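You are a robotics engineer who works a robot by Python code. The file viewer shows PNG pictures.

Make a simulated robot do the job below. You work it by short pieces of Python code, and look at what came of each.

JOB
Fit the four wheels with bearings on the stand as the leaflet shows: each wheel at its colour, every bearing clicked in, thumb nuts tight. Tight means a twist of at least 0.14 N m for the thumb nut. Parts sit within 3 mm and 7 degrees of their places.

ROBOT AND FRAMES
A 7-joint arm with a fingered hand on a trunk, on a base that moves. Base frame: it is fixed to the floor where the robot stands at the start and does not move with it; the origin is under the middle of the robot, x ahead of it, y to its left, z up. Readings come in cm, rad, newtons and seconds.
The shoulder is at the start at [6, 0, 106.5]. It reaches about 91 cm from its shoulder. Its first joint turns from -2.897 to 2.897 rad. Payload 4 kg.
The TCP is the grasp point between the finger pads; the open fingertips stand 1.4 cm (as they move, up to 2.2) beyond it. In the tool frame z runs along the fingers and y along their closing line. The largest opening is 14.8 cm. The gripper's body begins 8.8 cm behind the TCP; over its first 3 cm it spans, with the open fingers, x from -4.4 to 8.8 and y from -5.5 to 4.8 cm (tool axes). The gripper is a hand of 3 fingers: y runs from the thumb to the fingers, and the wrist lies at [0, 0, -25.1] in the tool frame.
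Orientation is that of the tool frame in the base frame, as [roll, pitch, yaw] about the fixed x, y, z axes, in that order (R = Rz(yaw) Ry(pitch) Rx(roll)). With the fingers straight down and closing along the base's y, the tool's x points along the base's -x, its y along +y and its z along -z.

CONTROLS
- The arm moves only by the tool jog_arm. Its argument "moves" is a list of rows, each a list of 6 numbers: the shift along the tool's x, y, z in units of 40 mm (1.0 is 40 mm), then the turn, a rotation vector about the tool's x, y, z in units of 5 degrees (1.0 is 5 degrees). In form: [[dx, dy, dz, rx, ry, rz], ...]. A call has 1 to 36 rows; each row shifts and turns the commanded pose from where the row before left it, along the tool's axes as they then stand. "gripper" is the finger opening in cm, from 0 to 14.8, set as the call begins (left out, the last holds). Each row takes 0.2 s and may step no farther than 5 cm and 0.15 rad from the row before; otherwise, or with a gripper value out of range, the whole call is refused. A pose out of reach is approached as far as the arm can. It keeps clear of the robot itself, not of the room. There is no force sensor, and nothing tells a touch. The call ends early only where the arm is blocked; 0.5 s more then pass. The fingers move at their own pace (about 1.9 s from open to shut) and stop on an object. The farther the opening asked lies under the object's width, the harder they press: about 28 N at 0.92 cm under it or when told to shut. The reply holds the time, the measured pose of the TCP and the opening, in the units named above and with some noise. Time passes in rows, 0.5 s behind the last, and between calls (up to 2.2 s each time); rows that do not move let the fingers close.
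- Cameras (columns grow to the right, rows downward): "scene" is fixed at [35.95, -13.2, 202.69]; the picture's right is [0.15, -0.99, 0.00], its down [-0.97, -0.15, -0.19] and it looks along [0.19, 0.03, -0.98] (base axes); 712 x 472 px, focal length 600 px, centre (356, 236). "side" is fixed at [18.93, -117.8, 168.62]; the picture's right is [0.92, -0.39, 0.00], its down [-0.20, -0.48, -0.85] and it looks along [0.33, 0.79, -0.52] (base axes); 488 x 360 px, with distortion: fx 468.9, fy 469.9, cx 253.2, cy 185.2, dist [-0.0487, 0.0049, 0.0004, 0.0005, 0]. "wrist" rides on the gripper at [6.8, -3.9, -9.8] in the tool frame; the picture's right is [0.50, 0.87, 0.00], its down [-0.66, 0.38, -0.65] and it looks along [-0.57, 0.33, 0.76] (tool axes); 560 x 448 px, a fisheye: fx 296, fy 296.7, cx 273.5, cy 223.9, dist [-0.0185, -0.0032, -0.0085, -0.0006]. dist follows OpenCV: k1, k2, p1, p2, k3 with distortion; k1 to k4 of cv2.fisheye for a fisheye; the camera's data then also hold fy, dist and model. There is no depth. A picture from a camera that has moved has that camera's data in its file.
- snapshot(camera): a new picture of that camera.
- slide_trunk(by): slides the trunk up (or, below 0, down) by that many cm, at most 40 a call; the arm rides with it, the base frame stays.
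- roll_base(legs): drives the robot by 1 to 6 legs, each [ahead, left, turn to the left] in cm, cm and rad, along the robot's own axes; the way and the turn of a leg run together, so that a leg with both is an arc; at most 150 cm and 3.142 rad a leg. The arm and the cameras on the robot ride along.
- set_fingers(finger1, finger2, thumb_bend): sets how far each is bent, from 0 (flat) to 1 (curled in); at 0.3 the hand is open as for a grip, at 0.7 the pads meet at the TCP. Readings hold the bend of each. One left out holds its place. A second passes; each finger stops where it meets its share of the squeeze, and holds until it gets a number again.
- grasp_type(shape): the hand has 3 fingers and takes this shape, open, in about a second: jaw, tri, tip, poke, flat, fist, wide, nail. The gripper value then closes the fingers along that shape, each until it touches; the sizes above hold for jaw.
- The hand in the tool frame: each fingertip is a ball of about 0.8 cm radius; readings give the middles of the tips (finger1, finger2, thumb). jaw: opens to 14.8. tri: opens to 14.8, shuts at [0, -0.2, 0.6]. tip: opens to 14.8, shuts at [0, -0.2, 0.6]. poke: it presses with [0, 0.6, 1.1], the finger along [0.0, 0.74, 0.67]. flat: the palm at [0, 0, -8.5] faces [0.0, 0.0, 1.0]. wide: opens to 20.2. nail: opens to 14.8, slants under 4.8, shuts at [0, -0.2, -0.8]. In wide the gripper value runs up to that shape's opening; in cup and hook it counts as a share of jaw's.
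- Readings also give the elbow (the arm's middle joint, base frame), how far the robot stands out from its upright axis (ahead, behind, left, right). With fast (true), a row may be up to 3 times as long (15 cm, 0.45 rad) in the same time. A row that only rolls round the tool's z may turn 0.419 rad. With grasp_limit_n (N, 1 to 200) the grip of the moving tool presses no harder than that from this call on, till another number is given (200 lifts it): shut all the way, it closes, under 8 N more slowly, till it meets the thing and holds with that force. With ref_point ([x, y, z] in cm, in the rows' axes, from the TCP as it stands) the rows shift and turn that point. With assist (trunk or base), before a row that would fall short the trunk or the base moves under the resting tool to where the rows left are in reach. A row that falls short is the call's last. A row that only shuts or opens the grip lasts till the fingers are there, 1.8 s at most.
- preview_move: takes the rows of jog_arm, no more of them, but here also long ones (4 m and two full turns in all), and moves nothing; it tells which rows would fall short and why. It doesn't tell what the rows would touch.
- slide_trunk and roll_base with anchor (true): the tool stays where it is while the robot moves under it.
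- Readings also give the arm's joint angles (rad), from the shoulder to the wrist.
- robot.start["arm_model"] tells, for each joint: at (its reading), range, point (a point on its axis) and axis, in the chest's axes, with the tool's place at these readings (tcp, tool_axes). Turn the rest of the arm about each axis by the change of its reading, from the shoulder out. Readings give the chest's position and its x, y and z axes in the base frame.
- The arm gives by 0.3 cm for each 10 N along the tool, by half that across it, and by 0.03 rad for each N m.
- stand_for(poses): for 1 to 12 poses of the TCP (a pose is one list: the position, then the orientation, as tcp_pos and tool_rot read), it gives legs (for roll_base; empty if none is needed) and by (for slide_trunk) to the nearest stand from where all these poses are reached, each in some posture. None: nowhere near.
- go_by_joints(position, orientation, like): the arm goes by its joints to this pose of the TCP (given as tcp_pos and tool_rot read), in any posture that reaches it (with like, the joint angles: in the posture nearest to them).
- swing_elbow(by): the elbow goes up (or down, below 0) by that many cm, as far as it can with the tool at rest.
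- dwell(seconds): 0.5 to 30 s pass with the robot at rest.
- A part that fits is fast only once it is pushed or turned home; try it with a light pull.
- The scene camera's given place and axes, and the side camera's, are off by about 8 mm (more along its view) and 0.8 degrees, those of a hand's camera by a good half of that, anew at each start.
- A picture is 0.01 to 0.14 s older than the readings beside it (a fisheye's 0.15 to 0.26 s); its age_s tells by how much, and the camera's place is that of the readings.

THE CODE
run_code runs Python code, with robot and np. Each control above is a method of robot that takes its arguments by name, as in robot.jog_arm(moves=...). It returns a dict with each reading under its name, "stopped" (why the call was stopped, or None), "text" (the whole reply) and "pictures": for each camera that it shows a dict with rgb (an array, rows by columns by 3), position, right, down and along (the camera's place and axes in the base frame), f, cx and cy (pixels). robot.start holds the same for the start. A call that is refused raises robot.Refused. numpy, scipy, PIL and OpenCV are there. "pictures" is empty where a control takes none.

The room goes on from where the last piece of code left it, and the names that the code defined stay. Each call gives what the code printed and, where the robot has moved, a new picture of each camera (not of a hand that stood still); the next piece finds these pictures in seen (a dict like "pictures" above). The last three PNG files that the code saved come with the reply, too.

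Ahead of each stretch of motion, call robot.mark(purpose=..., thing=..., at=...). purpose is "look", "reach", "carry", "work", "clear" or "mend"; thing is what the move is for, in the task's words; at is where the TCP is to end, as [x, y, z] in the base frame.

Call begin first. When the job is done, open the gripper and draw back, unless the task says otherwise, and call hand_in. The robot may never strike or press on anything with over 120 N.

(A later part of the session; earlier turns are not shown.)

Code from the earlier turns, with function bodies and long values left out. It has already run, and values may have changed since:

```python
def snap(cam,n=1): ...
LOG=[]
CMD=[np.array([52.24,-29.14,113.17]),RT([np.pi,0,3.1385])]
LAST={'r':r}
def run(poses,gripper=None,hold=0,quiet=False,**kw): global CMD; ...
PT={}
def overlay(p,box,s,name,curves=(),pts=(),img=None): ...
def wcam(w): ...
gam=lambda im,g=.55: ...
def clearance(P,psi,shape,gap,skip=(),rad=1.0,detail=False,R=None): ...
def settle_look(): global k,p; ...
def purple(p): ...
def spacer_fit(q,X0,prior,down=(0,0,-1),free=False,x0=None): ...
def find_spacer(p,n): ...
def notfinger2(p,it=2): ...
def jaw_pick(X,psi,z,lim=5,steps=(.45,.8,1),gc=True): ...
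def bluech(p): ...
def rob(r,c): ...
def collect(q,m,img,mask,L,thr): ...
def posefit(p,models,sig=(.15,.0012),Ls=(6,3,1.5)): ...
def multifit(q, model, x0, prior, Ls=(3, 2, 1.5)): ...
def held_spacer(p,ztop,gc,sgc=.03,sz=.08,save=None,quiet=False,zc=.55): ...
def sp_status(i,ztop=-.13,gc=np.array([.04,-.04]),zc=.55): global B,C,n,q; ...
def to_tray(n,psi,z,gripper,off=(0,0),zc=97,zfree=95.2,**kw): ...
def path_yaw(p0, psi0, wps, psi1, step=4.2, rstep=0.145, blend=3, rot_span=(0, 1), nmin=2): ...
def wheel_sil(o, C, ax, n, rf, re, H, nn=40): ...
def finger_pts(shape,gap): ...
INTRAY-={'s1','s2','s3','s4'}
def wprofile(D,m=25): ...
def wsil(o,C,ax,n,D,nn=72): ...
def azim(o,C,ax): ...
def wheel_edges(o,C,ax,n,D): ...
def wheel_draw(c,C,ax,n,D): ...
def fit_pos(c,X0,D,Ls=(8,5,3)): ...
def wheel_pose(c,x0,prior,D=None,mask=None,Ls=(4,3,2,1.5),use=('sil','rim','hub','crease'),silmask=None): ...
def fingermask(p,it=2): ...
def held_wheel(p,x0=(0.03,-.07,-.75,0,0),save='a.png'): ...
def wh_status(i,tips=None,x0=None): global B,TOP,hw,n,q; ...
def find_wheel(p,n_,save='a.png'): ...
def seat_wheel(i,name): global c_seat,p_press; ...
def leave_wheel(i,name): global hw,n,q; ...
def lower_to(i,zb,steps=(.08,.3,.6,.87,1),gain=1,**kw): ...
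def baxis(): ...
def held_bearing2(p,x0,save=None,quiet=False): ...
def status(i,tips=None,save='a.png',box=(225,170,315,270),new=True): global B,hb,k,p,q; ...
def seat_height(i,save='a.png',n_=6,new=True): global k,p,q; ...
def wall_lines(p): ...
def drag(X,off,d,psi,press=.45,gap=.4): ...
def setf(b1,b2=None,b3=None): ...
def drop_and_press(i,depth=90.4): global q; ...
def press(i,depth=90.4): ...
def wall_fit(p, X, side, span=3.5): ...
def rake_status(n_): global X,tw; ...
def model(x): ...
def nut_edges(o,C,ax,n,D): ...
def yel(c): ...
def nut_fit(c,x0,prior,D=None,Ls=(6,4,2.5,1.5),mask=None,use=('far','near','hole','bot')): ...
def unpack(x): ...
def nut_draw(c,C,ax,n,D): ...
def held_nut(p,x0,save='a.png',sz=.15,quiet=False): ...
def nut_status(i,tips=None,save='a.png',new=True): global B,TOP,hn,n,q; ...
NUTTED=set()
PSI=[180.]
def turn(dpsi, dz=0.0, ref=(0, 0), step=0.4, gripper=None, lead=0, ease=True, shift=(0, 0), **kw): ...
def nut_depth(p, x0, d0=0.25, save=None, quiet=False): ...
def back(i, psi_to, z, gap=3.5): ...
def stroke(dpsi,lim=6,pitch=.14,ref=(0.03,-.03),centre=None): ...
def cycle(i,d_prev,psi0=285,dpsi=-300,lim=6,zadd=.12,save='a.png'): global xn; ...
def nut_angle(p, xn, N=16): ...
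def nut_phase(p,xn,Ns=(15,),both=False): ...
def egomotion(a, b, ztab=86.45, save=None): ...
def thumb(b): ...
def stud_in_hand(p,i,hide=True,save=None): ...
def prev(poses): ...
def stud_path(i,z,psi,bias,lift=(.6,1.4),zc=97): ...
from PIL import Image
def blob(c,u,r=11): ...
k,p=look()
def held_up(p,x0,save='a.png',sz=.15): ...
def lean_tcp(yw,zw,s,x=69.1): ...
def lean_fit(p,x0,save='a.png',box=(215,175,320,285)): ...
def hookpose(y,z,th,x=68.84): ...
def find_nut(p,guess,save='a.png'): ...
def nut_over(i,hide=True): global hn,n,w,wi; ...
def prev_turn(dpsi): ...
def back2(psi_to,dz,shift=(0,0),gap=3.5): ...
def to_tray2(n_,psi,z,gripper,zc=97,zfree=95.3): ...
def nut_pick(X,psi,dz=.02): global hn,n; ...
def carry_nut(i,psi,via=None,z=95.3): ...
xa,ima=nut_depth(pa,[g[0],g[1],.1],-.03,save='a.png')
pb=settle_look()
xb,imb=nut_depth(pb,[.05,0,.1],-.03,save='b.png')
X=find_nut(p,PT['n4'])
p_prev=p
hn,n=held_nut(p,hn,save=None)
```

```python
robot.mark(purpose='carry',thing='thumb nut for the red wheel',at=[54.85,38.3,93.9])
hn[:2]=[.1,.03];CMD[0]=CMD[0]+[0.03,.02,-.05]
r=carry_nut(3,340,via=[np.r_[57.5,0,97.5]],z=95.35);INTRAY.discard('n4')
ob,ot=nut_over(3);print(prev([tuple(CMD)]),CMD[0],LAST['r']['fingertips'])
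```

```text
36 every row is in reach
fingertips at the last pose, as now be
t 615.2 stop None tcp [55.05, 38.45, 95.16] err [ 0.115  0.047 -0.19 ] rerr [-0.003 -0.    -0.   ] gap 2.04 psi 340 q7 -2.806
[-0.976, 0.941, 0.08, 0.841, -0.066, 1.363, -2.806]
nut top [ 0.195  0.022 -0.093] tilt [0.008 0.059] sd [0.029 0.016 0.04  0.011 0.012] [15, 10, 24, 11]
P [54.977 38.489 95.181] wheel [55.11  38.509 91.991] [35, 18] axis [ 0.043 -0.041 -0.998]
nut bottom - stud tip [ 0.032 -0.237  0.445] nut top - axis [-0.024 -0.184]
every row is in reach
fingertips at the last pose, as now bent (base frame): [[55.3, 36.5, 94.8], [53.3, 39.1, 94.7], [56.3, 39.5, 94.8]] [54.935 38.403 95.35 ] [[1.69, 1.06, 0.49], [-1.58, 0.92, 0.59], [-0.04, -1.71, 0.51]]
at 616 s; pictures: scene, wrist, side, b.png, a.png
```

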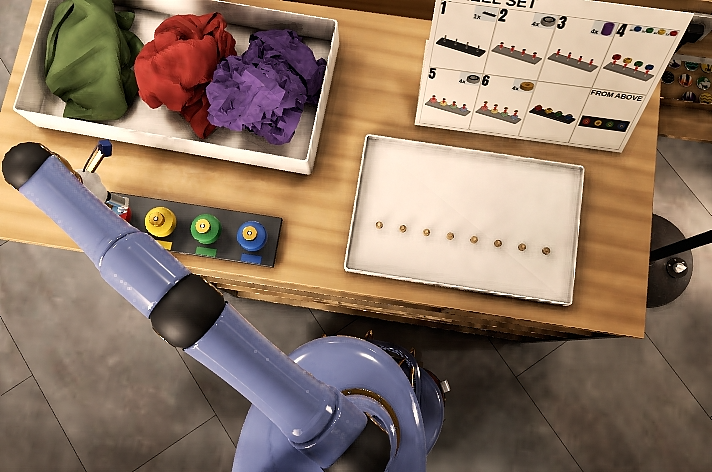

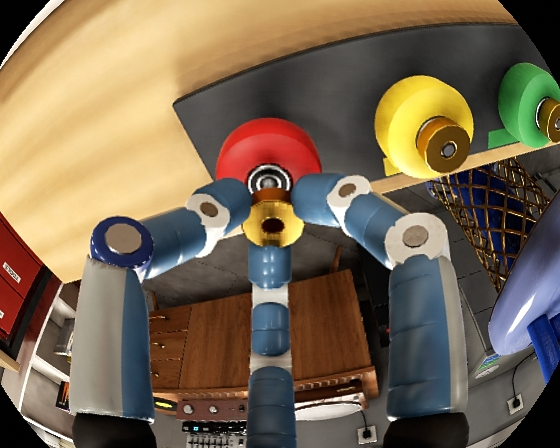

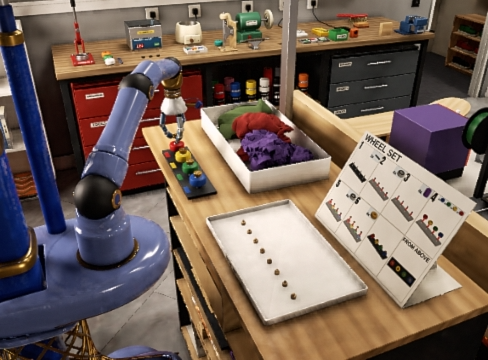

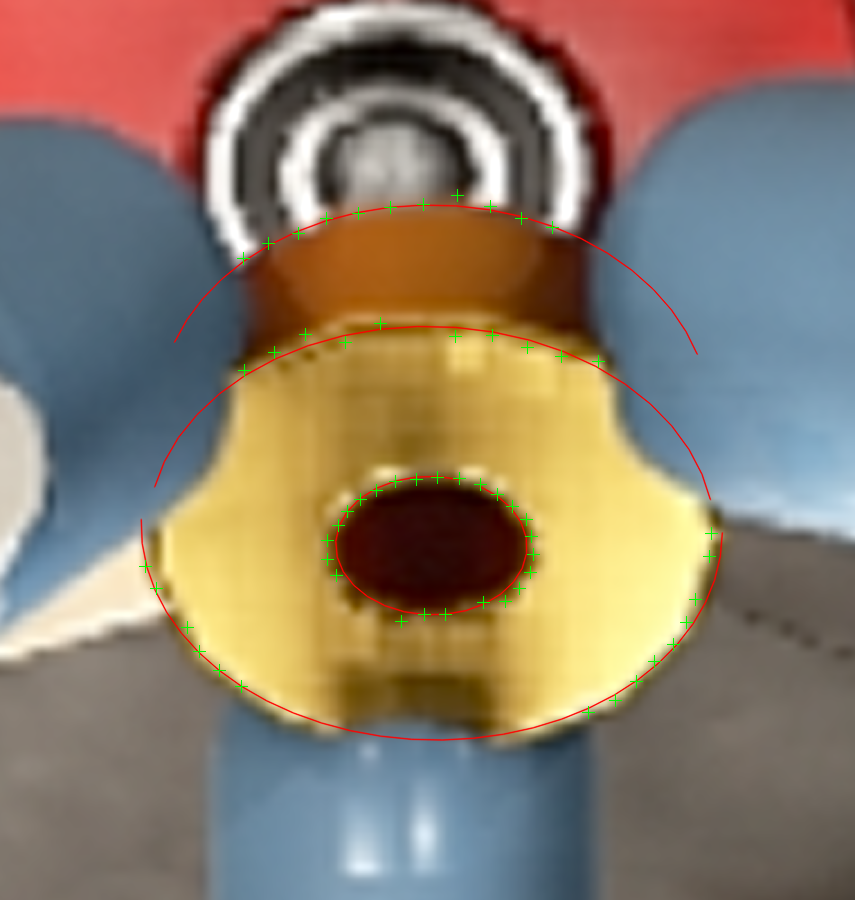

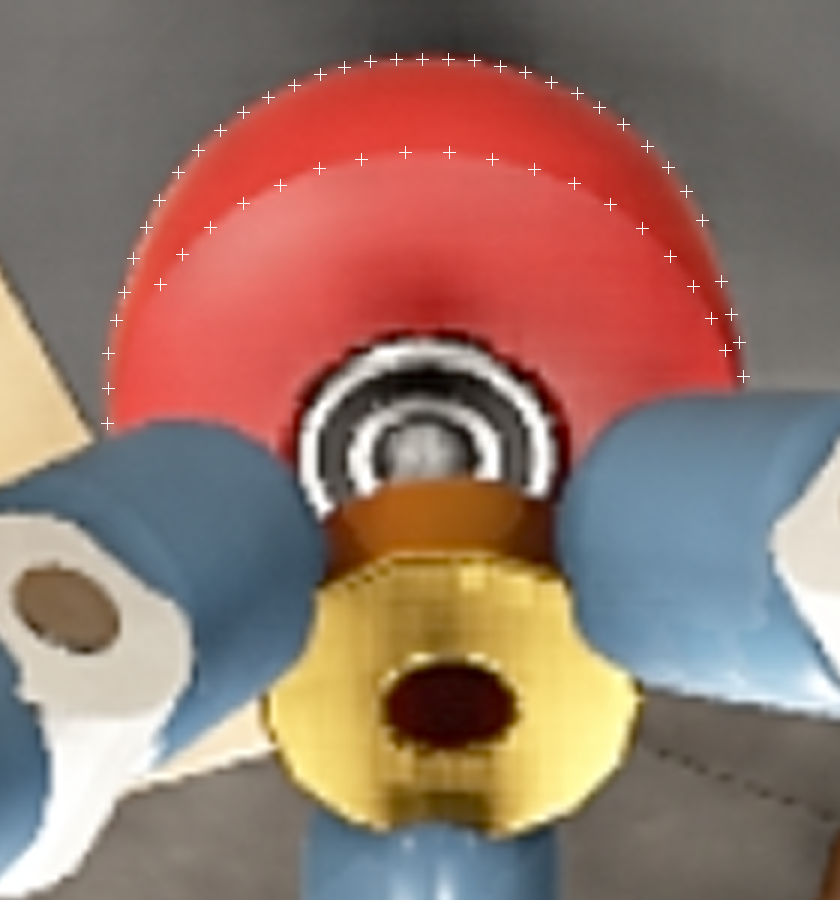

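```python
p_prev=p;c0=CMD[0].copy();d=np.array([.07,.14,-.82])
r=run([(c0+d*[a_,a_,u_],CMD[1]) for a_,u_ in((1,.12),(1,.36),(1,.68),(1,1))])
ob,ot=nut_over(3);print(LAST['r']['fingertips'])
Image.fromarray(np.hstack([overlay(c_,(225,165,320,265),6,None,img=gam(c_['rgbf'],.7)) for c_ in(p_prev,p)])).save('a.png')
```

```text
t 616.8 stop None tcp [55.04, 38.68, 94.44] err [ 0.035  0.137 -0.09 ] rerr [-0.001  0.001 -0.   ] gap 2.13 psi 340 q7 -2.805
nut top [ 0.238  0.005 -0.156] tilt [0.025 0.072] sd [0.029 0.016 0.04  0.011 0.011] [16, 8, 25, 11]
P [55.063 38.683 94.422] wheel [55.089 38.515 91.958] [31, 17] axis [ 0.065 -0.039 -0.997]
nut bottom - stud tip [ 0.208 -0.068 -0.216] nut top - axis [ 0.124 -0.018]
[[1.69, 1.06, 0.49], [-1.58, 0.92, 0.59], [-0.04, -1.71, 0.51]]
at 617 s; pictures: scene, wrist, side, b.png, a.png
```

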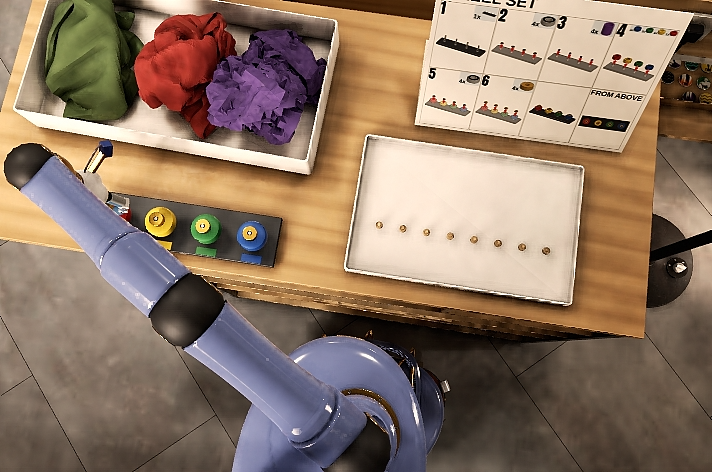

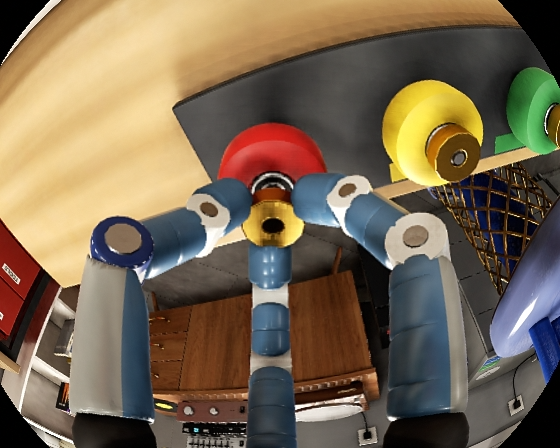

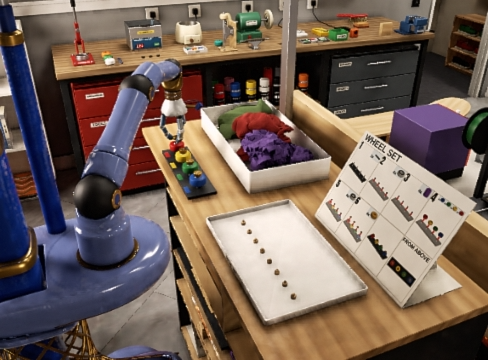

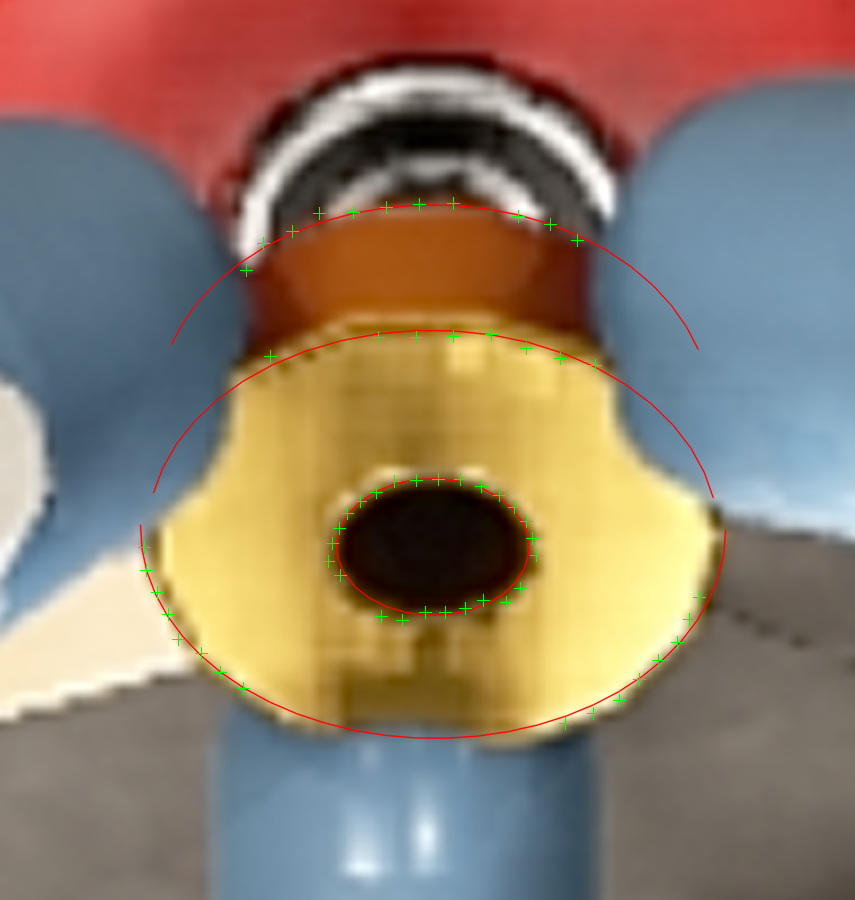

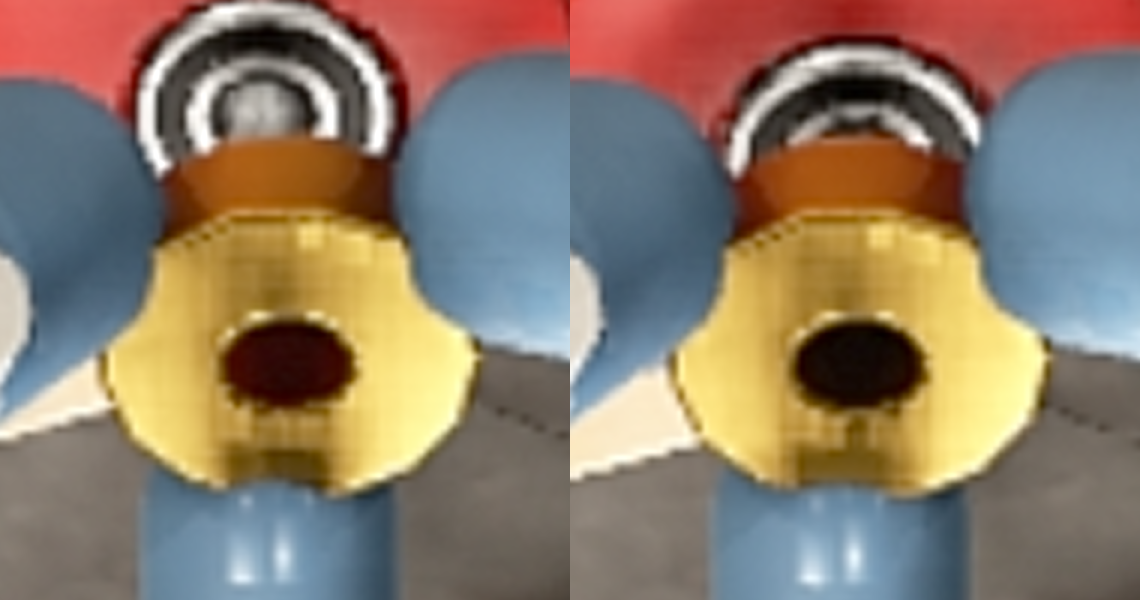

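```python
p_prev=p;c0=CMD[0].copy();d=np.array([-.02,-.02,-.83])
robot.mark(purpose='work',thing='thumb nut on the red wheel: screw it down',at=[54.95,38.5,93.5])
r=run([(c0+d*[a_,a_,u_],CMD[1]) for a_,u_ in((1,.25),(1,.55),(1,.8),(1,1))])
settle_look();xn,im=nut_depth(p,[.1,.06,.0],.3,save='b.png');print(p['P'],LAST['r']['fingertips'])
w,wi=stud_in_hand(p,3);print('wheel rel',w,p['R'].T@w)
Image.fromarray(np.hstack([overlay(c_,(225,165,320,265),6,None,img=gam(c_['rgbf'],.7)) for c_ in(p_prev,p)])).save('a.png')
for d_ in(-345,-355,-362): print(d_,prev_turn(d_))
```

```text
t 618.2 stop None tcp [55.06, 38.57, 93.62] err [ 0.075  0.047 -0.08 ] rerr [-0.001  0.001 -0.   ] gap 2.15 psi 340 q7 -2.805
nut [-0.022  0.142  0.114] tip under top 0.947 r 0.305 [18, 6, 28, 5] sd 0.020
[55.066 38.605 93.639] [[1.54, 1.01, 0.58], [-1.58, 0.92, 0.59], [-0.04, -1.71, 0.51]]
wheel rel [ 0.078 -0.175 -1.66 ] [0.186 0.052 1.66 ]
-345 every row is in reach
fingertips at the last pose, as now bent (base frame): [[55.8, 36.8, 93.1], [53.2, 38.7, 93.0], [56.0, 39.9, 93.1]]
-355 every row is in reach
fingertips at the last pose, as now bent (base frame): [[55.5, 36.7, 93.1], [53.3, 39.0, 93.0], [56.3, 39.7, 93.1]]
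-362 every row is in reach
fingertips at the last pose, as now bent (base frame): [[55.3, 36.7, 93.1], [53.4, 39.2, 93.0], [56.4, 39.6, 93.1]]
at 619 s; pictures: scene, wrist, side, b.png, a.png
```

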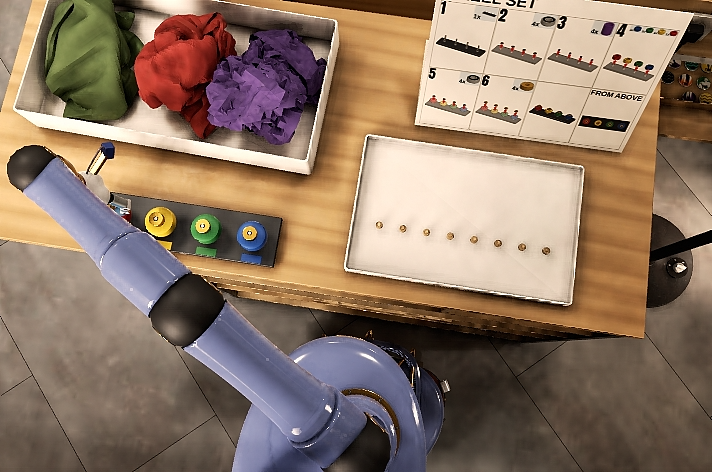

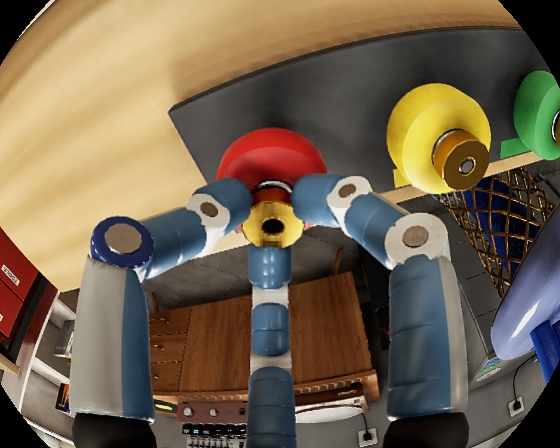

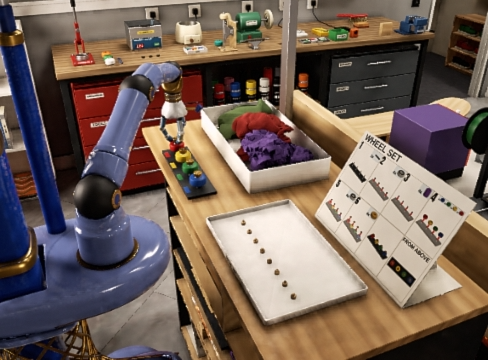

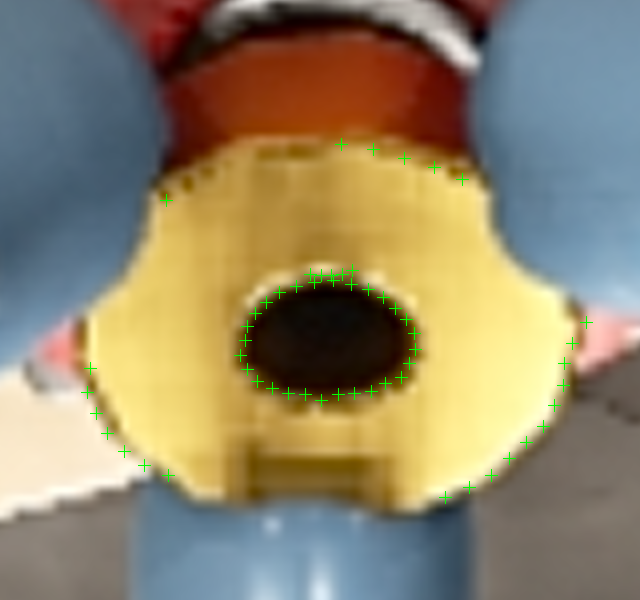

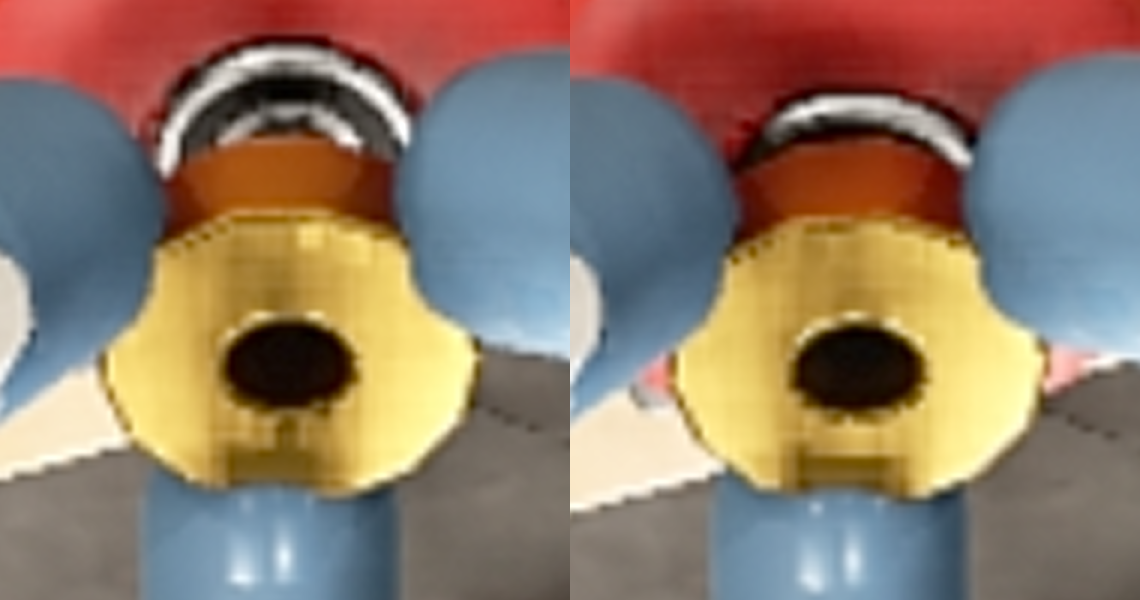

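```python
pp=wcam(snap('wrist',10)|{'st':LOG[-1]});a=pp['rgbf']
im1=overlay(p,(252,208,292,242),20,None,img=np.clip(a*5,0,255).astype(np.uint8))
Image.fromarray(im1).save('a.png');print(np.round(a[216:234:2,264:282:2].mean(2)).astype(int))
```

```text
[[ 97  98  90  80  94  96  98 129 140]
 [105 151 132  84  87  70  76 175 150]
 [185  63  14   4   1   2   4  37 153]
 [ 33   4   2   3   3   3   2   2   8]
 [  4   5   3   4   3   3   3   4   4]
 [  7   7   5   4   4   4   5   6   7]
 [  7   7   6   4   5   5   5   6   6]
 [ 19   6   5   4   4   4   4   4   9]
 [ 41  25  10   7   6   7  11  23  74]]
at 619 s; pictures: a.png
```

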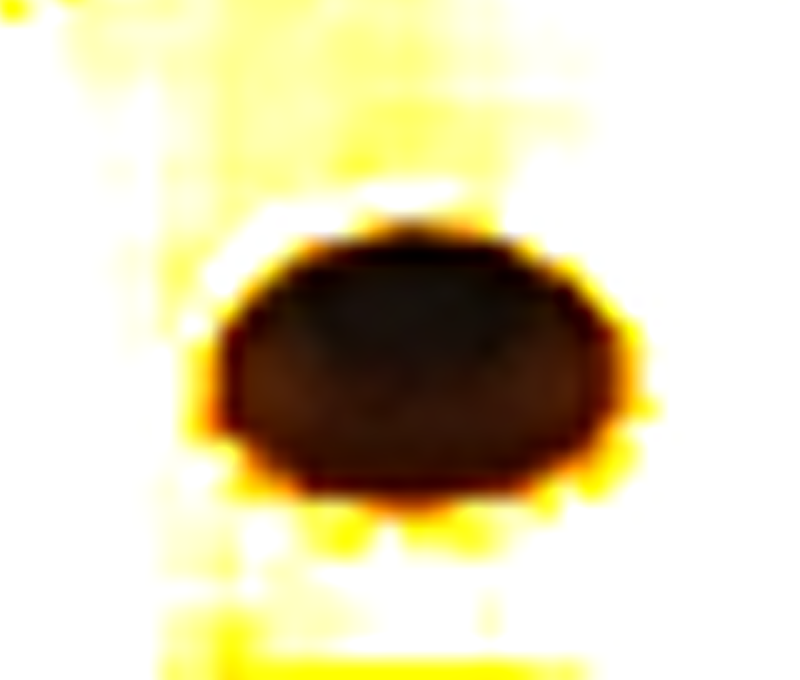

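```python
p_prev=p;c0=CMD[0].copy();d=np.array([.02,-.04,-.24])
r=run([(c0+d*u_,CMD[1]) for u_ in(.55,1)])
settle_look();xn,im=nut_depth(p,[.1,.06,.0],.3,save='b.png');print(p['P'],LAST['r']['fingertips'])
w,wi=stud_in_hand(p,3);print('wheel rel',w,p['R'].T@w)
Image.fromarray(np.hstack([overlay(c_,(225,165,320,265),6,None,img=gam(c_['rgbf'],.55)) for c_ in(p_prev,p)])).save('a.png')
```

```text
t 619.1 stop None tcp [55.06, 38.56, 93.58] err [0.055 0.077 0.12 ] rerr [-0.001  0.003 -0.   ] gap 2.16 psi 340 q7 -2.805
nut [-0.047  0.14   0.1  ] tip under top 0.822 r 0.311 [16, 9, 28, 10] sd 0.023
[55.056 38.591 93.603] [[1.54, 1.01, 0.58], [-1.58, 0.92, 0.59], [-0.04, -1.71, 0.51]]
wheel rel [ 0.085 -0.162 -1.619] [0.181 0.038 1.619]
at 620 s; pictures: scene, wrist, side, b.png, a.png
```

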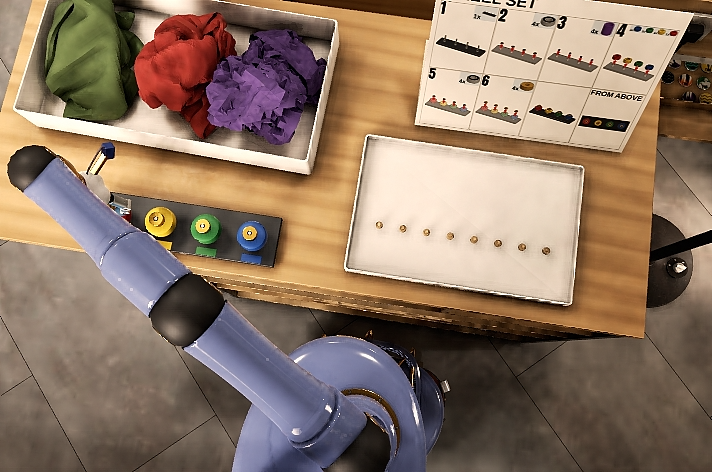

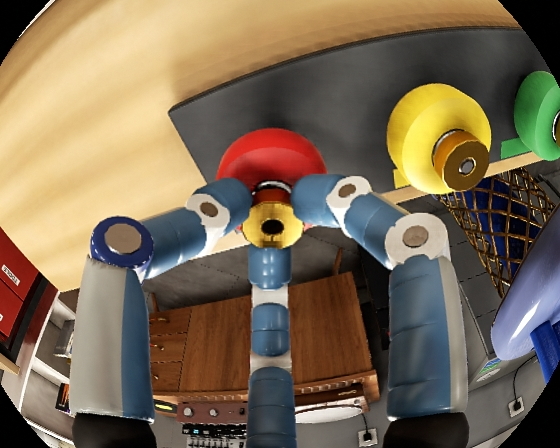

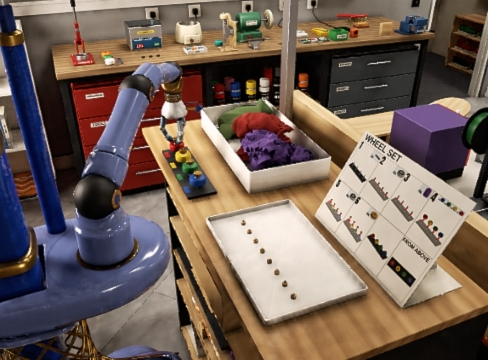

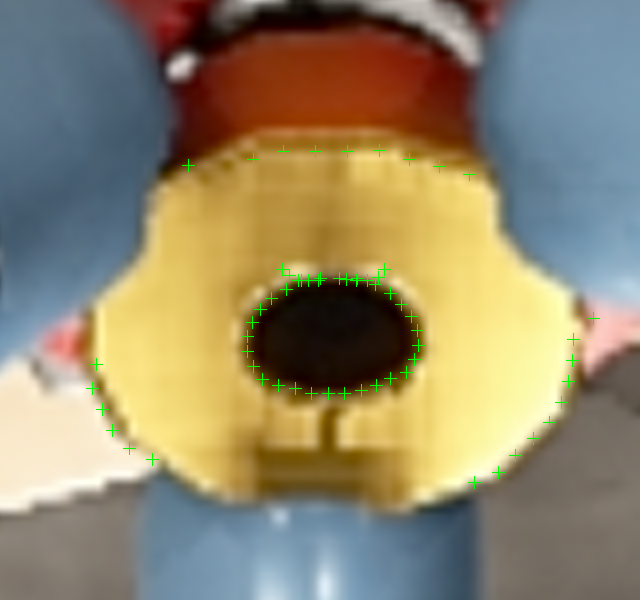

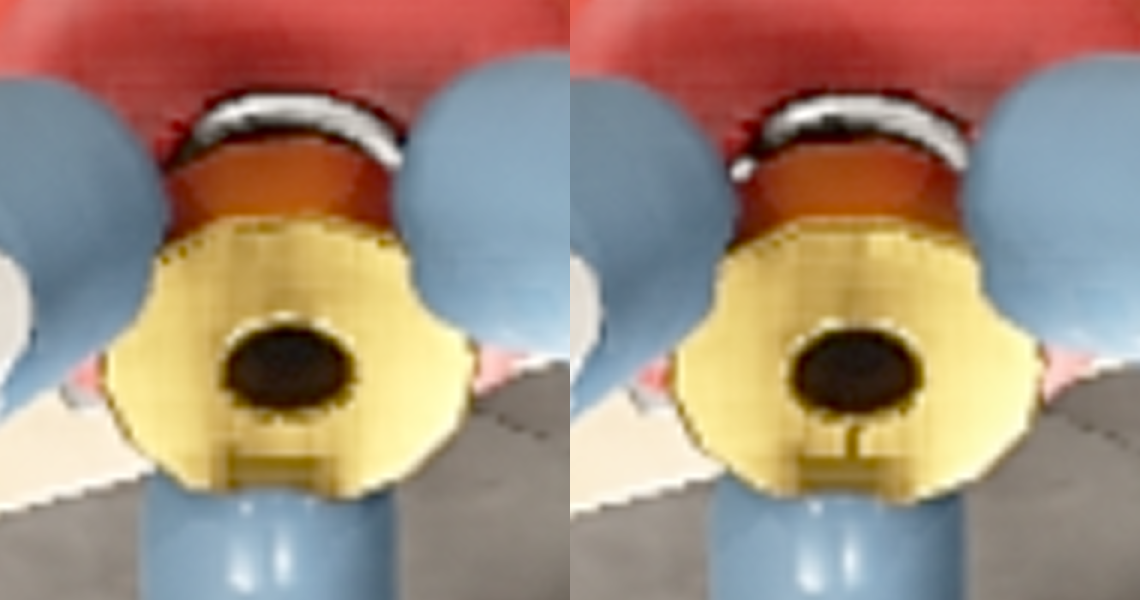

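```python
r=turn(-360,dz=-.06,ref=(.11,.06),shift=(0,0))
print(r['joint angles'],r['fingertips'],r['elbow'])
settle_look();xn,im=nut_depth(p,[.08,.05,0],.2,save='a.png');print(p['P'])
w,wi=stud_in_hand(p,3);print('wheel rel',w,p['R'].T@w,wi['n'])
```

```text
t 623.8 stop None tcp [55.04, 38.62, 93.47] err [0.035 0.137 0.07 ] rerr [ 0.003  0.    -0.005] gap 2.03 psi 340 q7 3.012
[-1.44, 1.323, -1.497, 0.871, 1.337, 1.674, 3.012] [[1.46, 0.91, 0.49], [-1.69, 0.78, 0.61], [0.02, -1.72, 0.58]] [29.62, 18.29, 114.35]
nut [ 0.009  0.083 -0.006] tip under top 0.182 r 0.287 [15, 9, 26, 20] sd 0.015
[55.051 38.62  93.51 ]
wheel rel [ 0.047 -0.113 -1.503] [0.121 0.039 1.503] [28, 14]
at 624 s; pictures: scene, wrist, side, a.png
```

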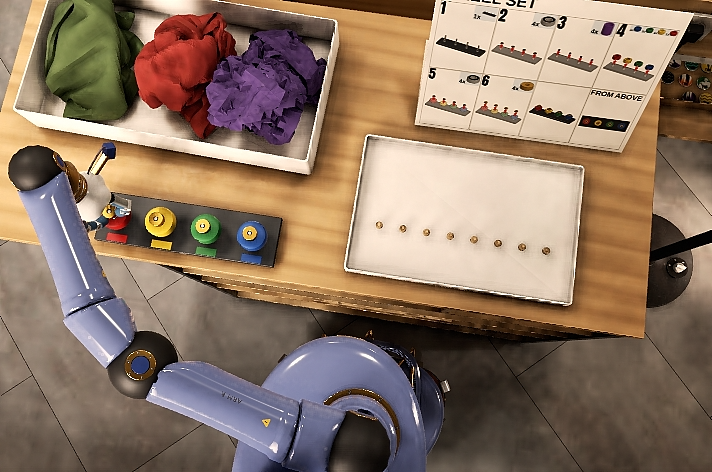

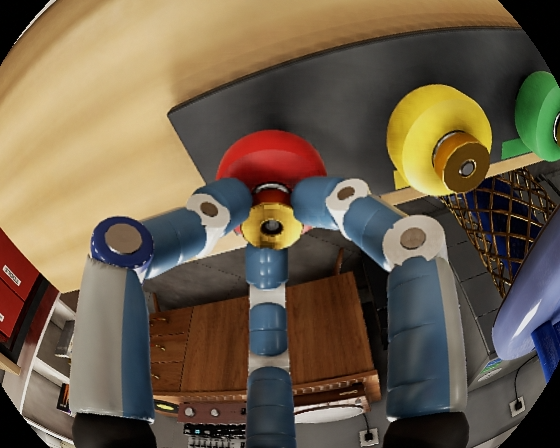

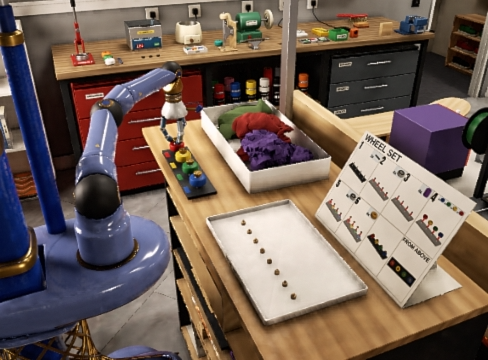

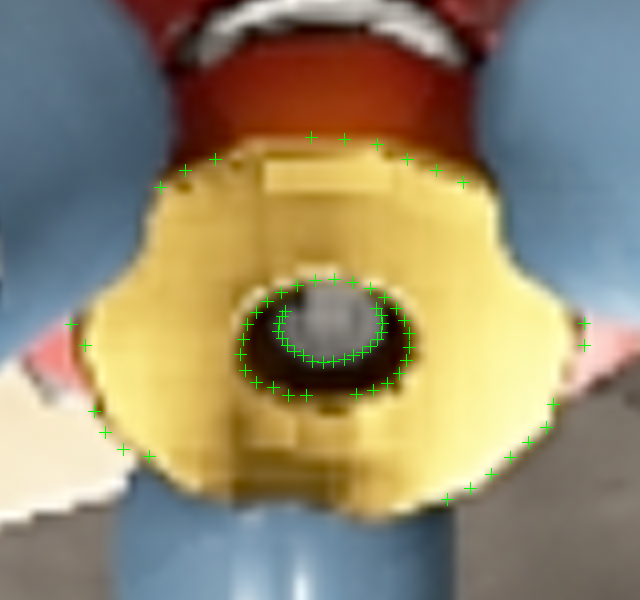

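```python
r=back2(345,dz=.24,shift=(.05,.02));print(r['joint angles'])
settle_look();xn,im=nut_depth(p,[.03,0,0.05],.18,save='a.png');print(p['P'])
w,wi=stud_in_hand(p,3);print('wheel rel',w,p['R'].T@w,wi['n'],PSI)
```

```text
t 629.8 stop None tcp [55.12, 38.5, 93.57] err [ 0.065 -0.003 -0.07 ] rerr [ 0.003 -0.006 -0.003] gap 3.42 psi 345 q7 -3.016
[-1.117, 0.956, -0.26, 0.881, 0.215, 1.319, -3.016]
nut [-0.229  0.071  0.251] tip under top 0.213 r 0.298 [25, 21, 28, 17] sd 0.015
[55.161 38.457 93.641]
wheel rel [ 0.023  0.04  -1.598] [-0.016 -0.037  1.598] [26, 13] [345.0]
at 630 s; pictures: scene, wrist, side, a.png
```

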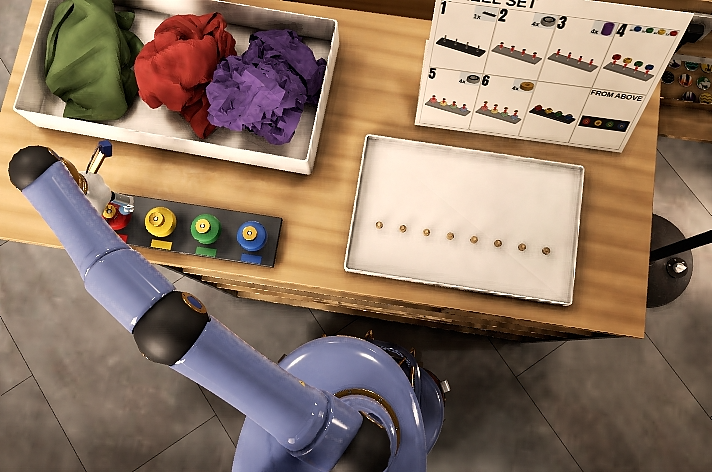

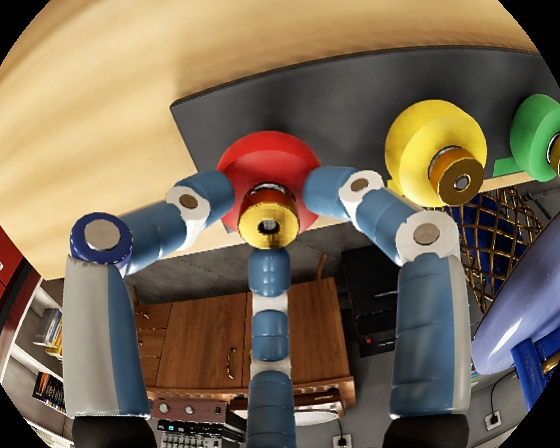

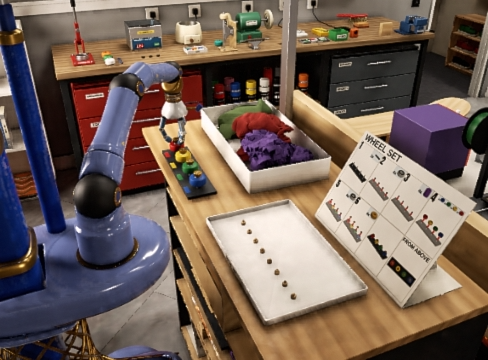

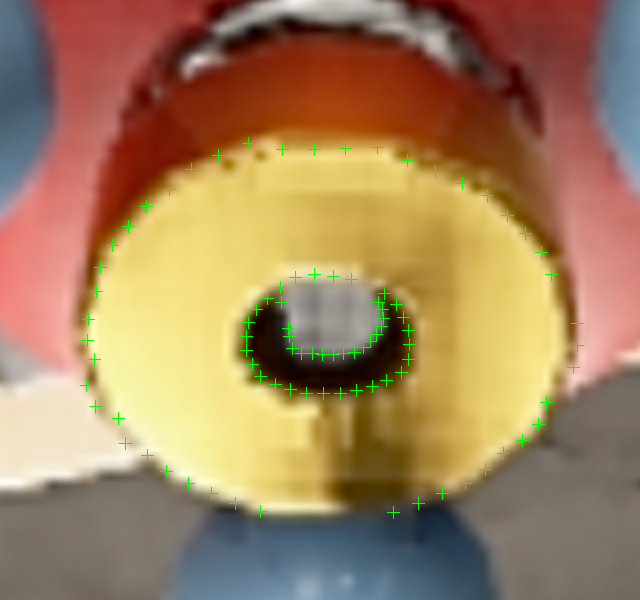

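```python
run([],gripper=0,hold=1,grasp_limit_n=6)
r=turn(-362,dz=-.125,ref=(-.01,-.02));print(r['fingertips'],r['joint angles'])
if not r['stopped']:
    r=back2(343,dz=.03)
    settle_look();xn,im=nut_depth(p,[.0,0,0.05],.08,save='a.png');print(p['P'])
    w,wi=stud_in_hand(p,3);print('wheel rel',w,p['R'].T@w,wi['n'],PSI)
```

```text
t 631.4 stop None tcp [55.04, 38.42, 93.61] err [-0.015 -0.083 -0.03 ] rerr [ 0.003 -0.005 -0.005] gap 1.96 psi 345 q7 -3.016
t 635.3 stop None tcp [54.94, 38.41, 93.39] err [-0.114 -0.093 -0.125] rerr [-0.001  0.004 -0.005] gap 2.14 psi 343 q7 3.011
[[1.43, 0.92, 0.59], [-1.75, 1.05, 0.67], [-0.02, -1.84, 0.59]] [-1.408, 1.196, -1.189, 0.871, 1.044, 1.546, 3.011]
t 640.2 stop None tcp [55.13, 38.48, 93.6] err [ 0.076 -0.023  0.055] rerr [-0.005 -0.002  0.002] gap 3.49 psi 343 q7 -2.988
nut [-0.2    0.089  0.309] tip under top 0.075 r 0.302 [22, 20, 20, 20] sd 0.013
[55.075 38.481 93.556]
wheel rel [ 0.044 -0.008 -1.506] [ 0.03  -0.033  1.506] [25, 14] [343.0]
at 641 s; pictures: scene, wrist, side, a.png
```

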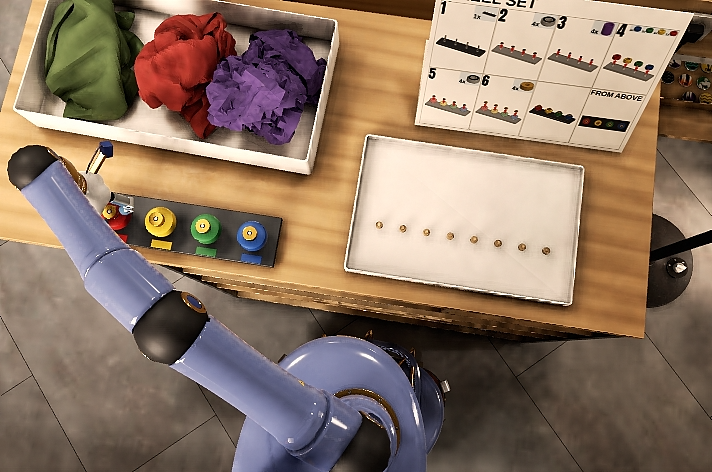

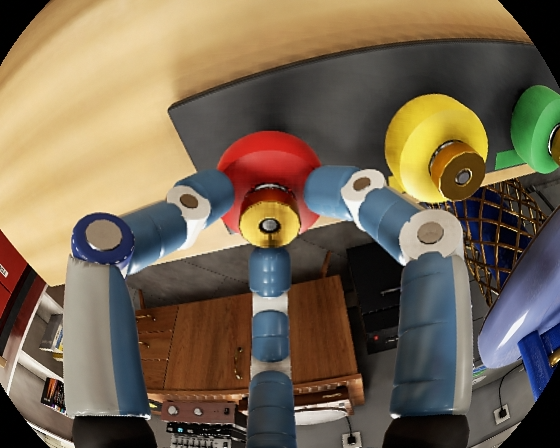

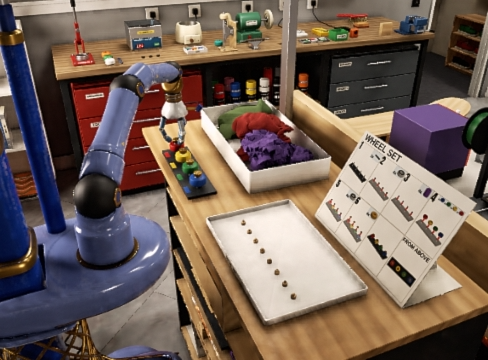

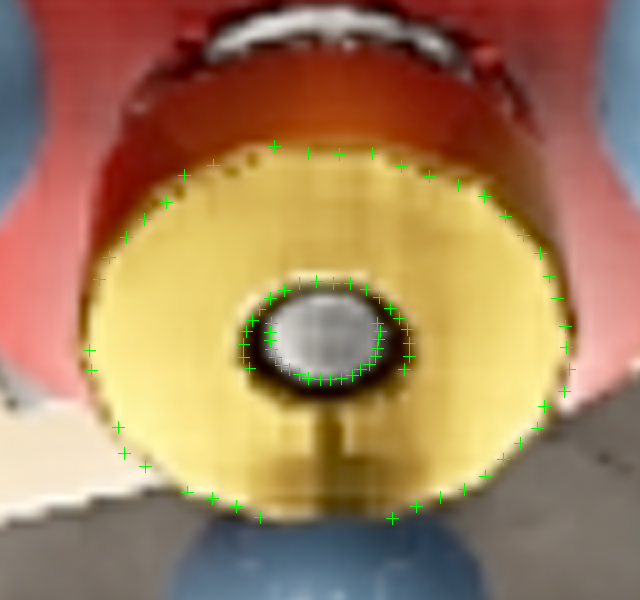

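```python
run([],gripper=0,hold=1,grasp_limit_n=6)
r=turn(-360,dz=-.05,ref=(.0,-.02));print(r['fingertips'],r['joint angles'])
settle_look();xn,im=nut_depth(p,[.0,0,0.1],-.02,save='a.png');print(p['P'])
w,wi=stud_in_hand(p,3);print('wheel rel',w,p['R'].T@w,wi['n'],PSI)
```

```text
t 641.8 stop None tcp [55.1, 38.52, 93.61] err [0.046 0.017 0.065] rerr [-0.006  0.002 -0.001] gap 2.02 psi 343 q7 -2.983
t 645.7 stop None tcp [55.16, 38.53, 93.56] err [0.106 0.027 0.065] rerr [-0.    -0.001 -0.007] gap 2.01 psi 343 q7 3.018
[[1.64, 0.65, 0.45], [-1.55, 1.25, 0.62], [-0.05, -1.68, 0.6]] [-1.407, 1.192, -1.183, 0.866, 1.035, 1.541, 3.018]
nut [-0.144  0.159  0.297] tip under top -0.029 r 0.304 [17, 8, 20, 20] sd 0.014
[55.09  38.591 93.488]
wheel rel [-0.057 -0.063 -1.53 ] [0.006 0.086 1.53 ] [28, 14] [-17.0]
at 646 s; pictures: scene, wrist, side, a.png
```

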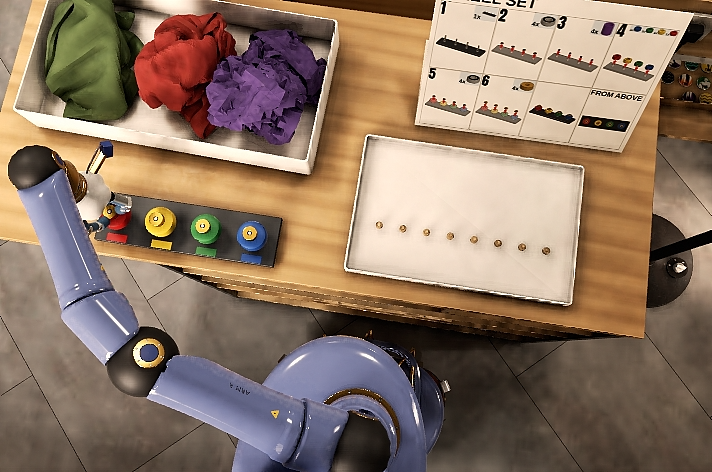

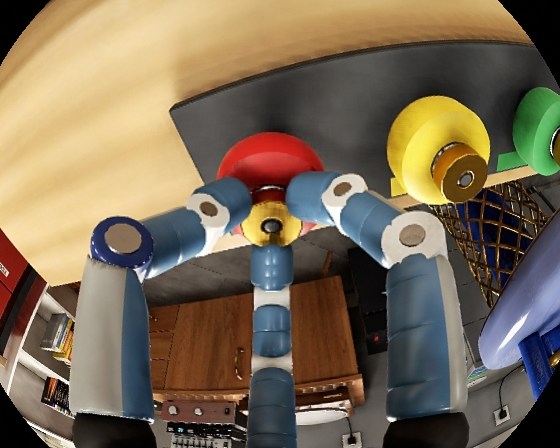

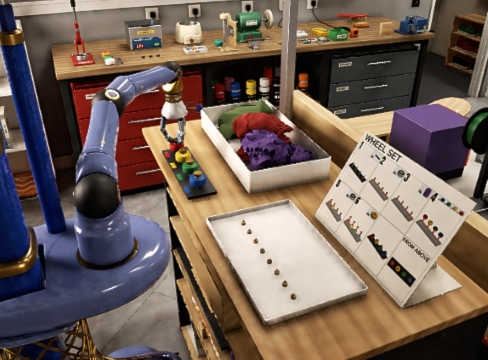

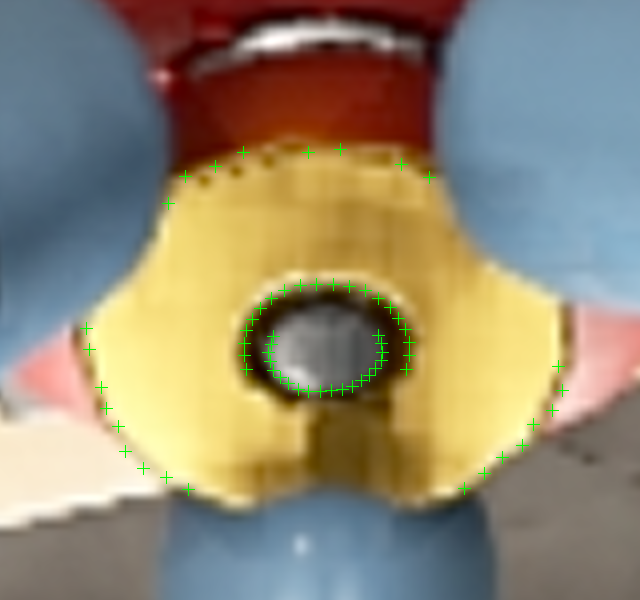

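```python
r=back2(75,dz=.0,shift=(-.04,.03),gap=3.8);print(r['joint angles'])
settle_look();xn,im=nut_depth(p,[.0,-.03,.12],-.03,save='a.png');print(p['P'],LAST['r']['fingertips'],LAST['r']['bend'])
w,wi=stud_in_hand(p,3);print('wheel rel',w,p['R'].T@w,wi['n'],PSI,nut_phase(p,xn,(14,),both=True))
```

```text
t 648.9 stop None tcp [55.07, 38.48, 93.59] err [ 0.056 -0.053  0.095] rerr [-0.002  0.001 -0.002] gap 3.59 psi 75 q7 1.452
[-1.372, 1.127, -1.007, 0.869, 0.871, 1.477, 1.452]
nut [-0.066 -0.119  0.11 ] tip under top -0.238 r 0.299 [27, 19, 20, 15] sd 0.014
[55.095 38.513 93.44 ] [[2.33, 1.3, 0.59], [-2.36, 1.41, 0.63], [-0.03, -2.71, 0.59]] [0.6, 0.6, 0.6]
wheel rel [-0.095  0.104 -1.356] [ 0.006 -0.145  1.356] [26, 14] [75.0] [(14, 0.0056, 13.7)]
at 649 s; pictures: scene, wrist, side, a.png
```

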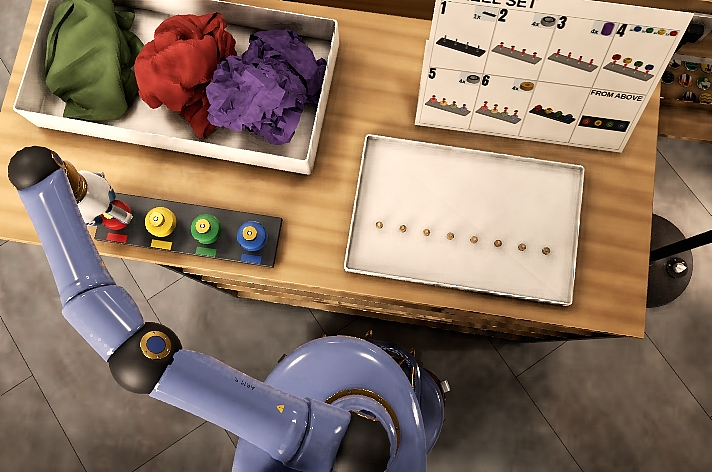

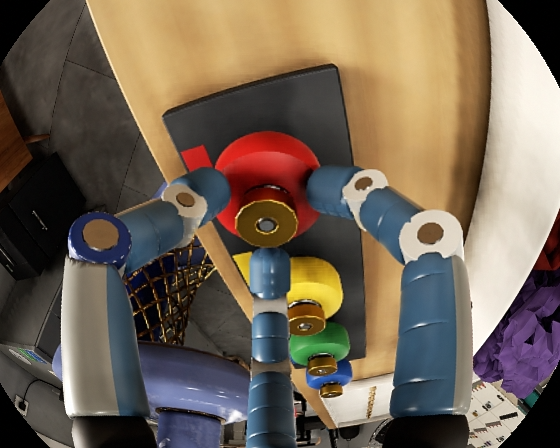

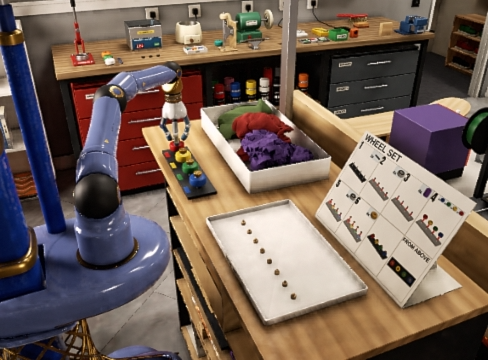

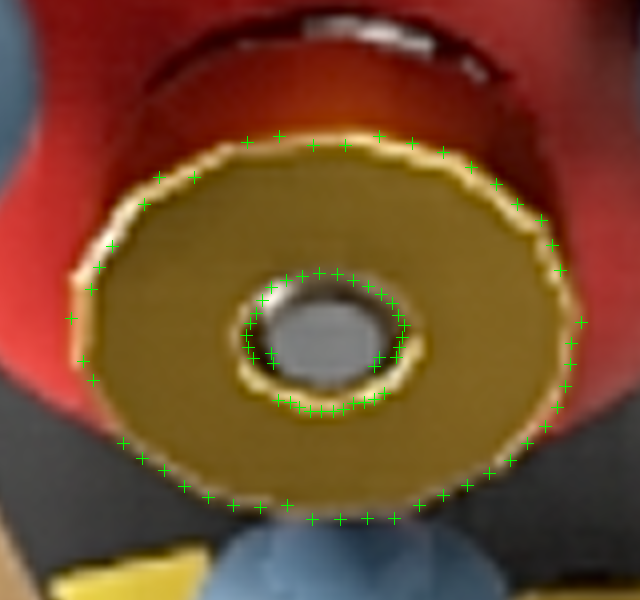

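```python
p0_=p;xn0=xn.copy()
robot.mark(purpose='work',thing='thumb nut on the red wheel: tighten',at=[55.0,38.6,93.5])
run([(CMD[0]+[-.05,.07,0.02],CMD[1])],grasp_limit_n=24,quiet=True)
thumb(.74)
r=turn(-80,ref=(.01,-.02),step=.16,ease=False);print(r['fingertips'],r['bend'],r['joint angles'])
pa=settle_look();g=-(pa['R'].T@(pa['P']-CMD[0]));print(pa['P'],CMD[0],g)
xa,ima=nut_depth(pa,[g[0],g[1],.1],-.03,save='a.png');print(nut_phase(pa,xa,(14,),both=True))
```

```text
650.9 1.83 [0.6, 0.6, 0.7] [[2.33, 1.3, 0.59], [-2.36, 1.41, 0.63], [0.0, -1.1, 0.72]] [54.35, 39.08, 93.58]
t 653.1 stop None tcp [54.5, 39.5, 93.47] err [-0.437  0.886 -0.045] rerr [0.005 0.003 0.018] gap 2.0 psi 355 q7 2.81
[[2.86, 1.18, 0.59], [-2.36, 1.41, 0.63], [-0.04, -0.88, 0.57]] [0.58, 0.6, 0.7] [-1.401, 1.183, -1.157, 0.841, 1.021, 1.543, 2.81]
[54.48  39.461 93.565] [54.937 38.614 93.515] [0.853 0.447 0.043]
nut [1.003 0.49  0.235] tip under top -0.048 r 0.303 [19, 9, 20, 20] sd 0.014
[(14, 0.0089, 2.1)]
at 654 s; pictures: scene, wrist, side, a.png
```

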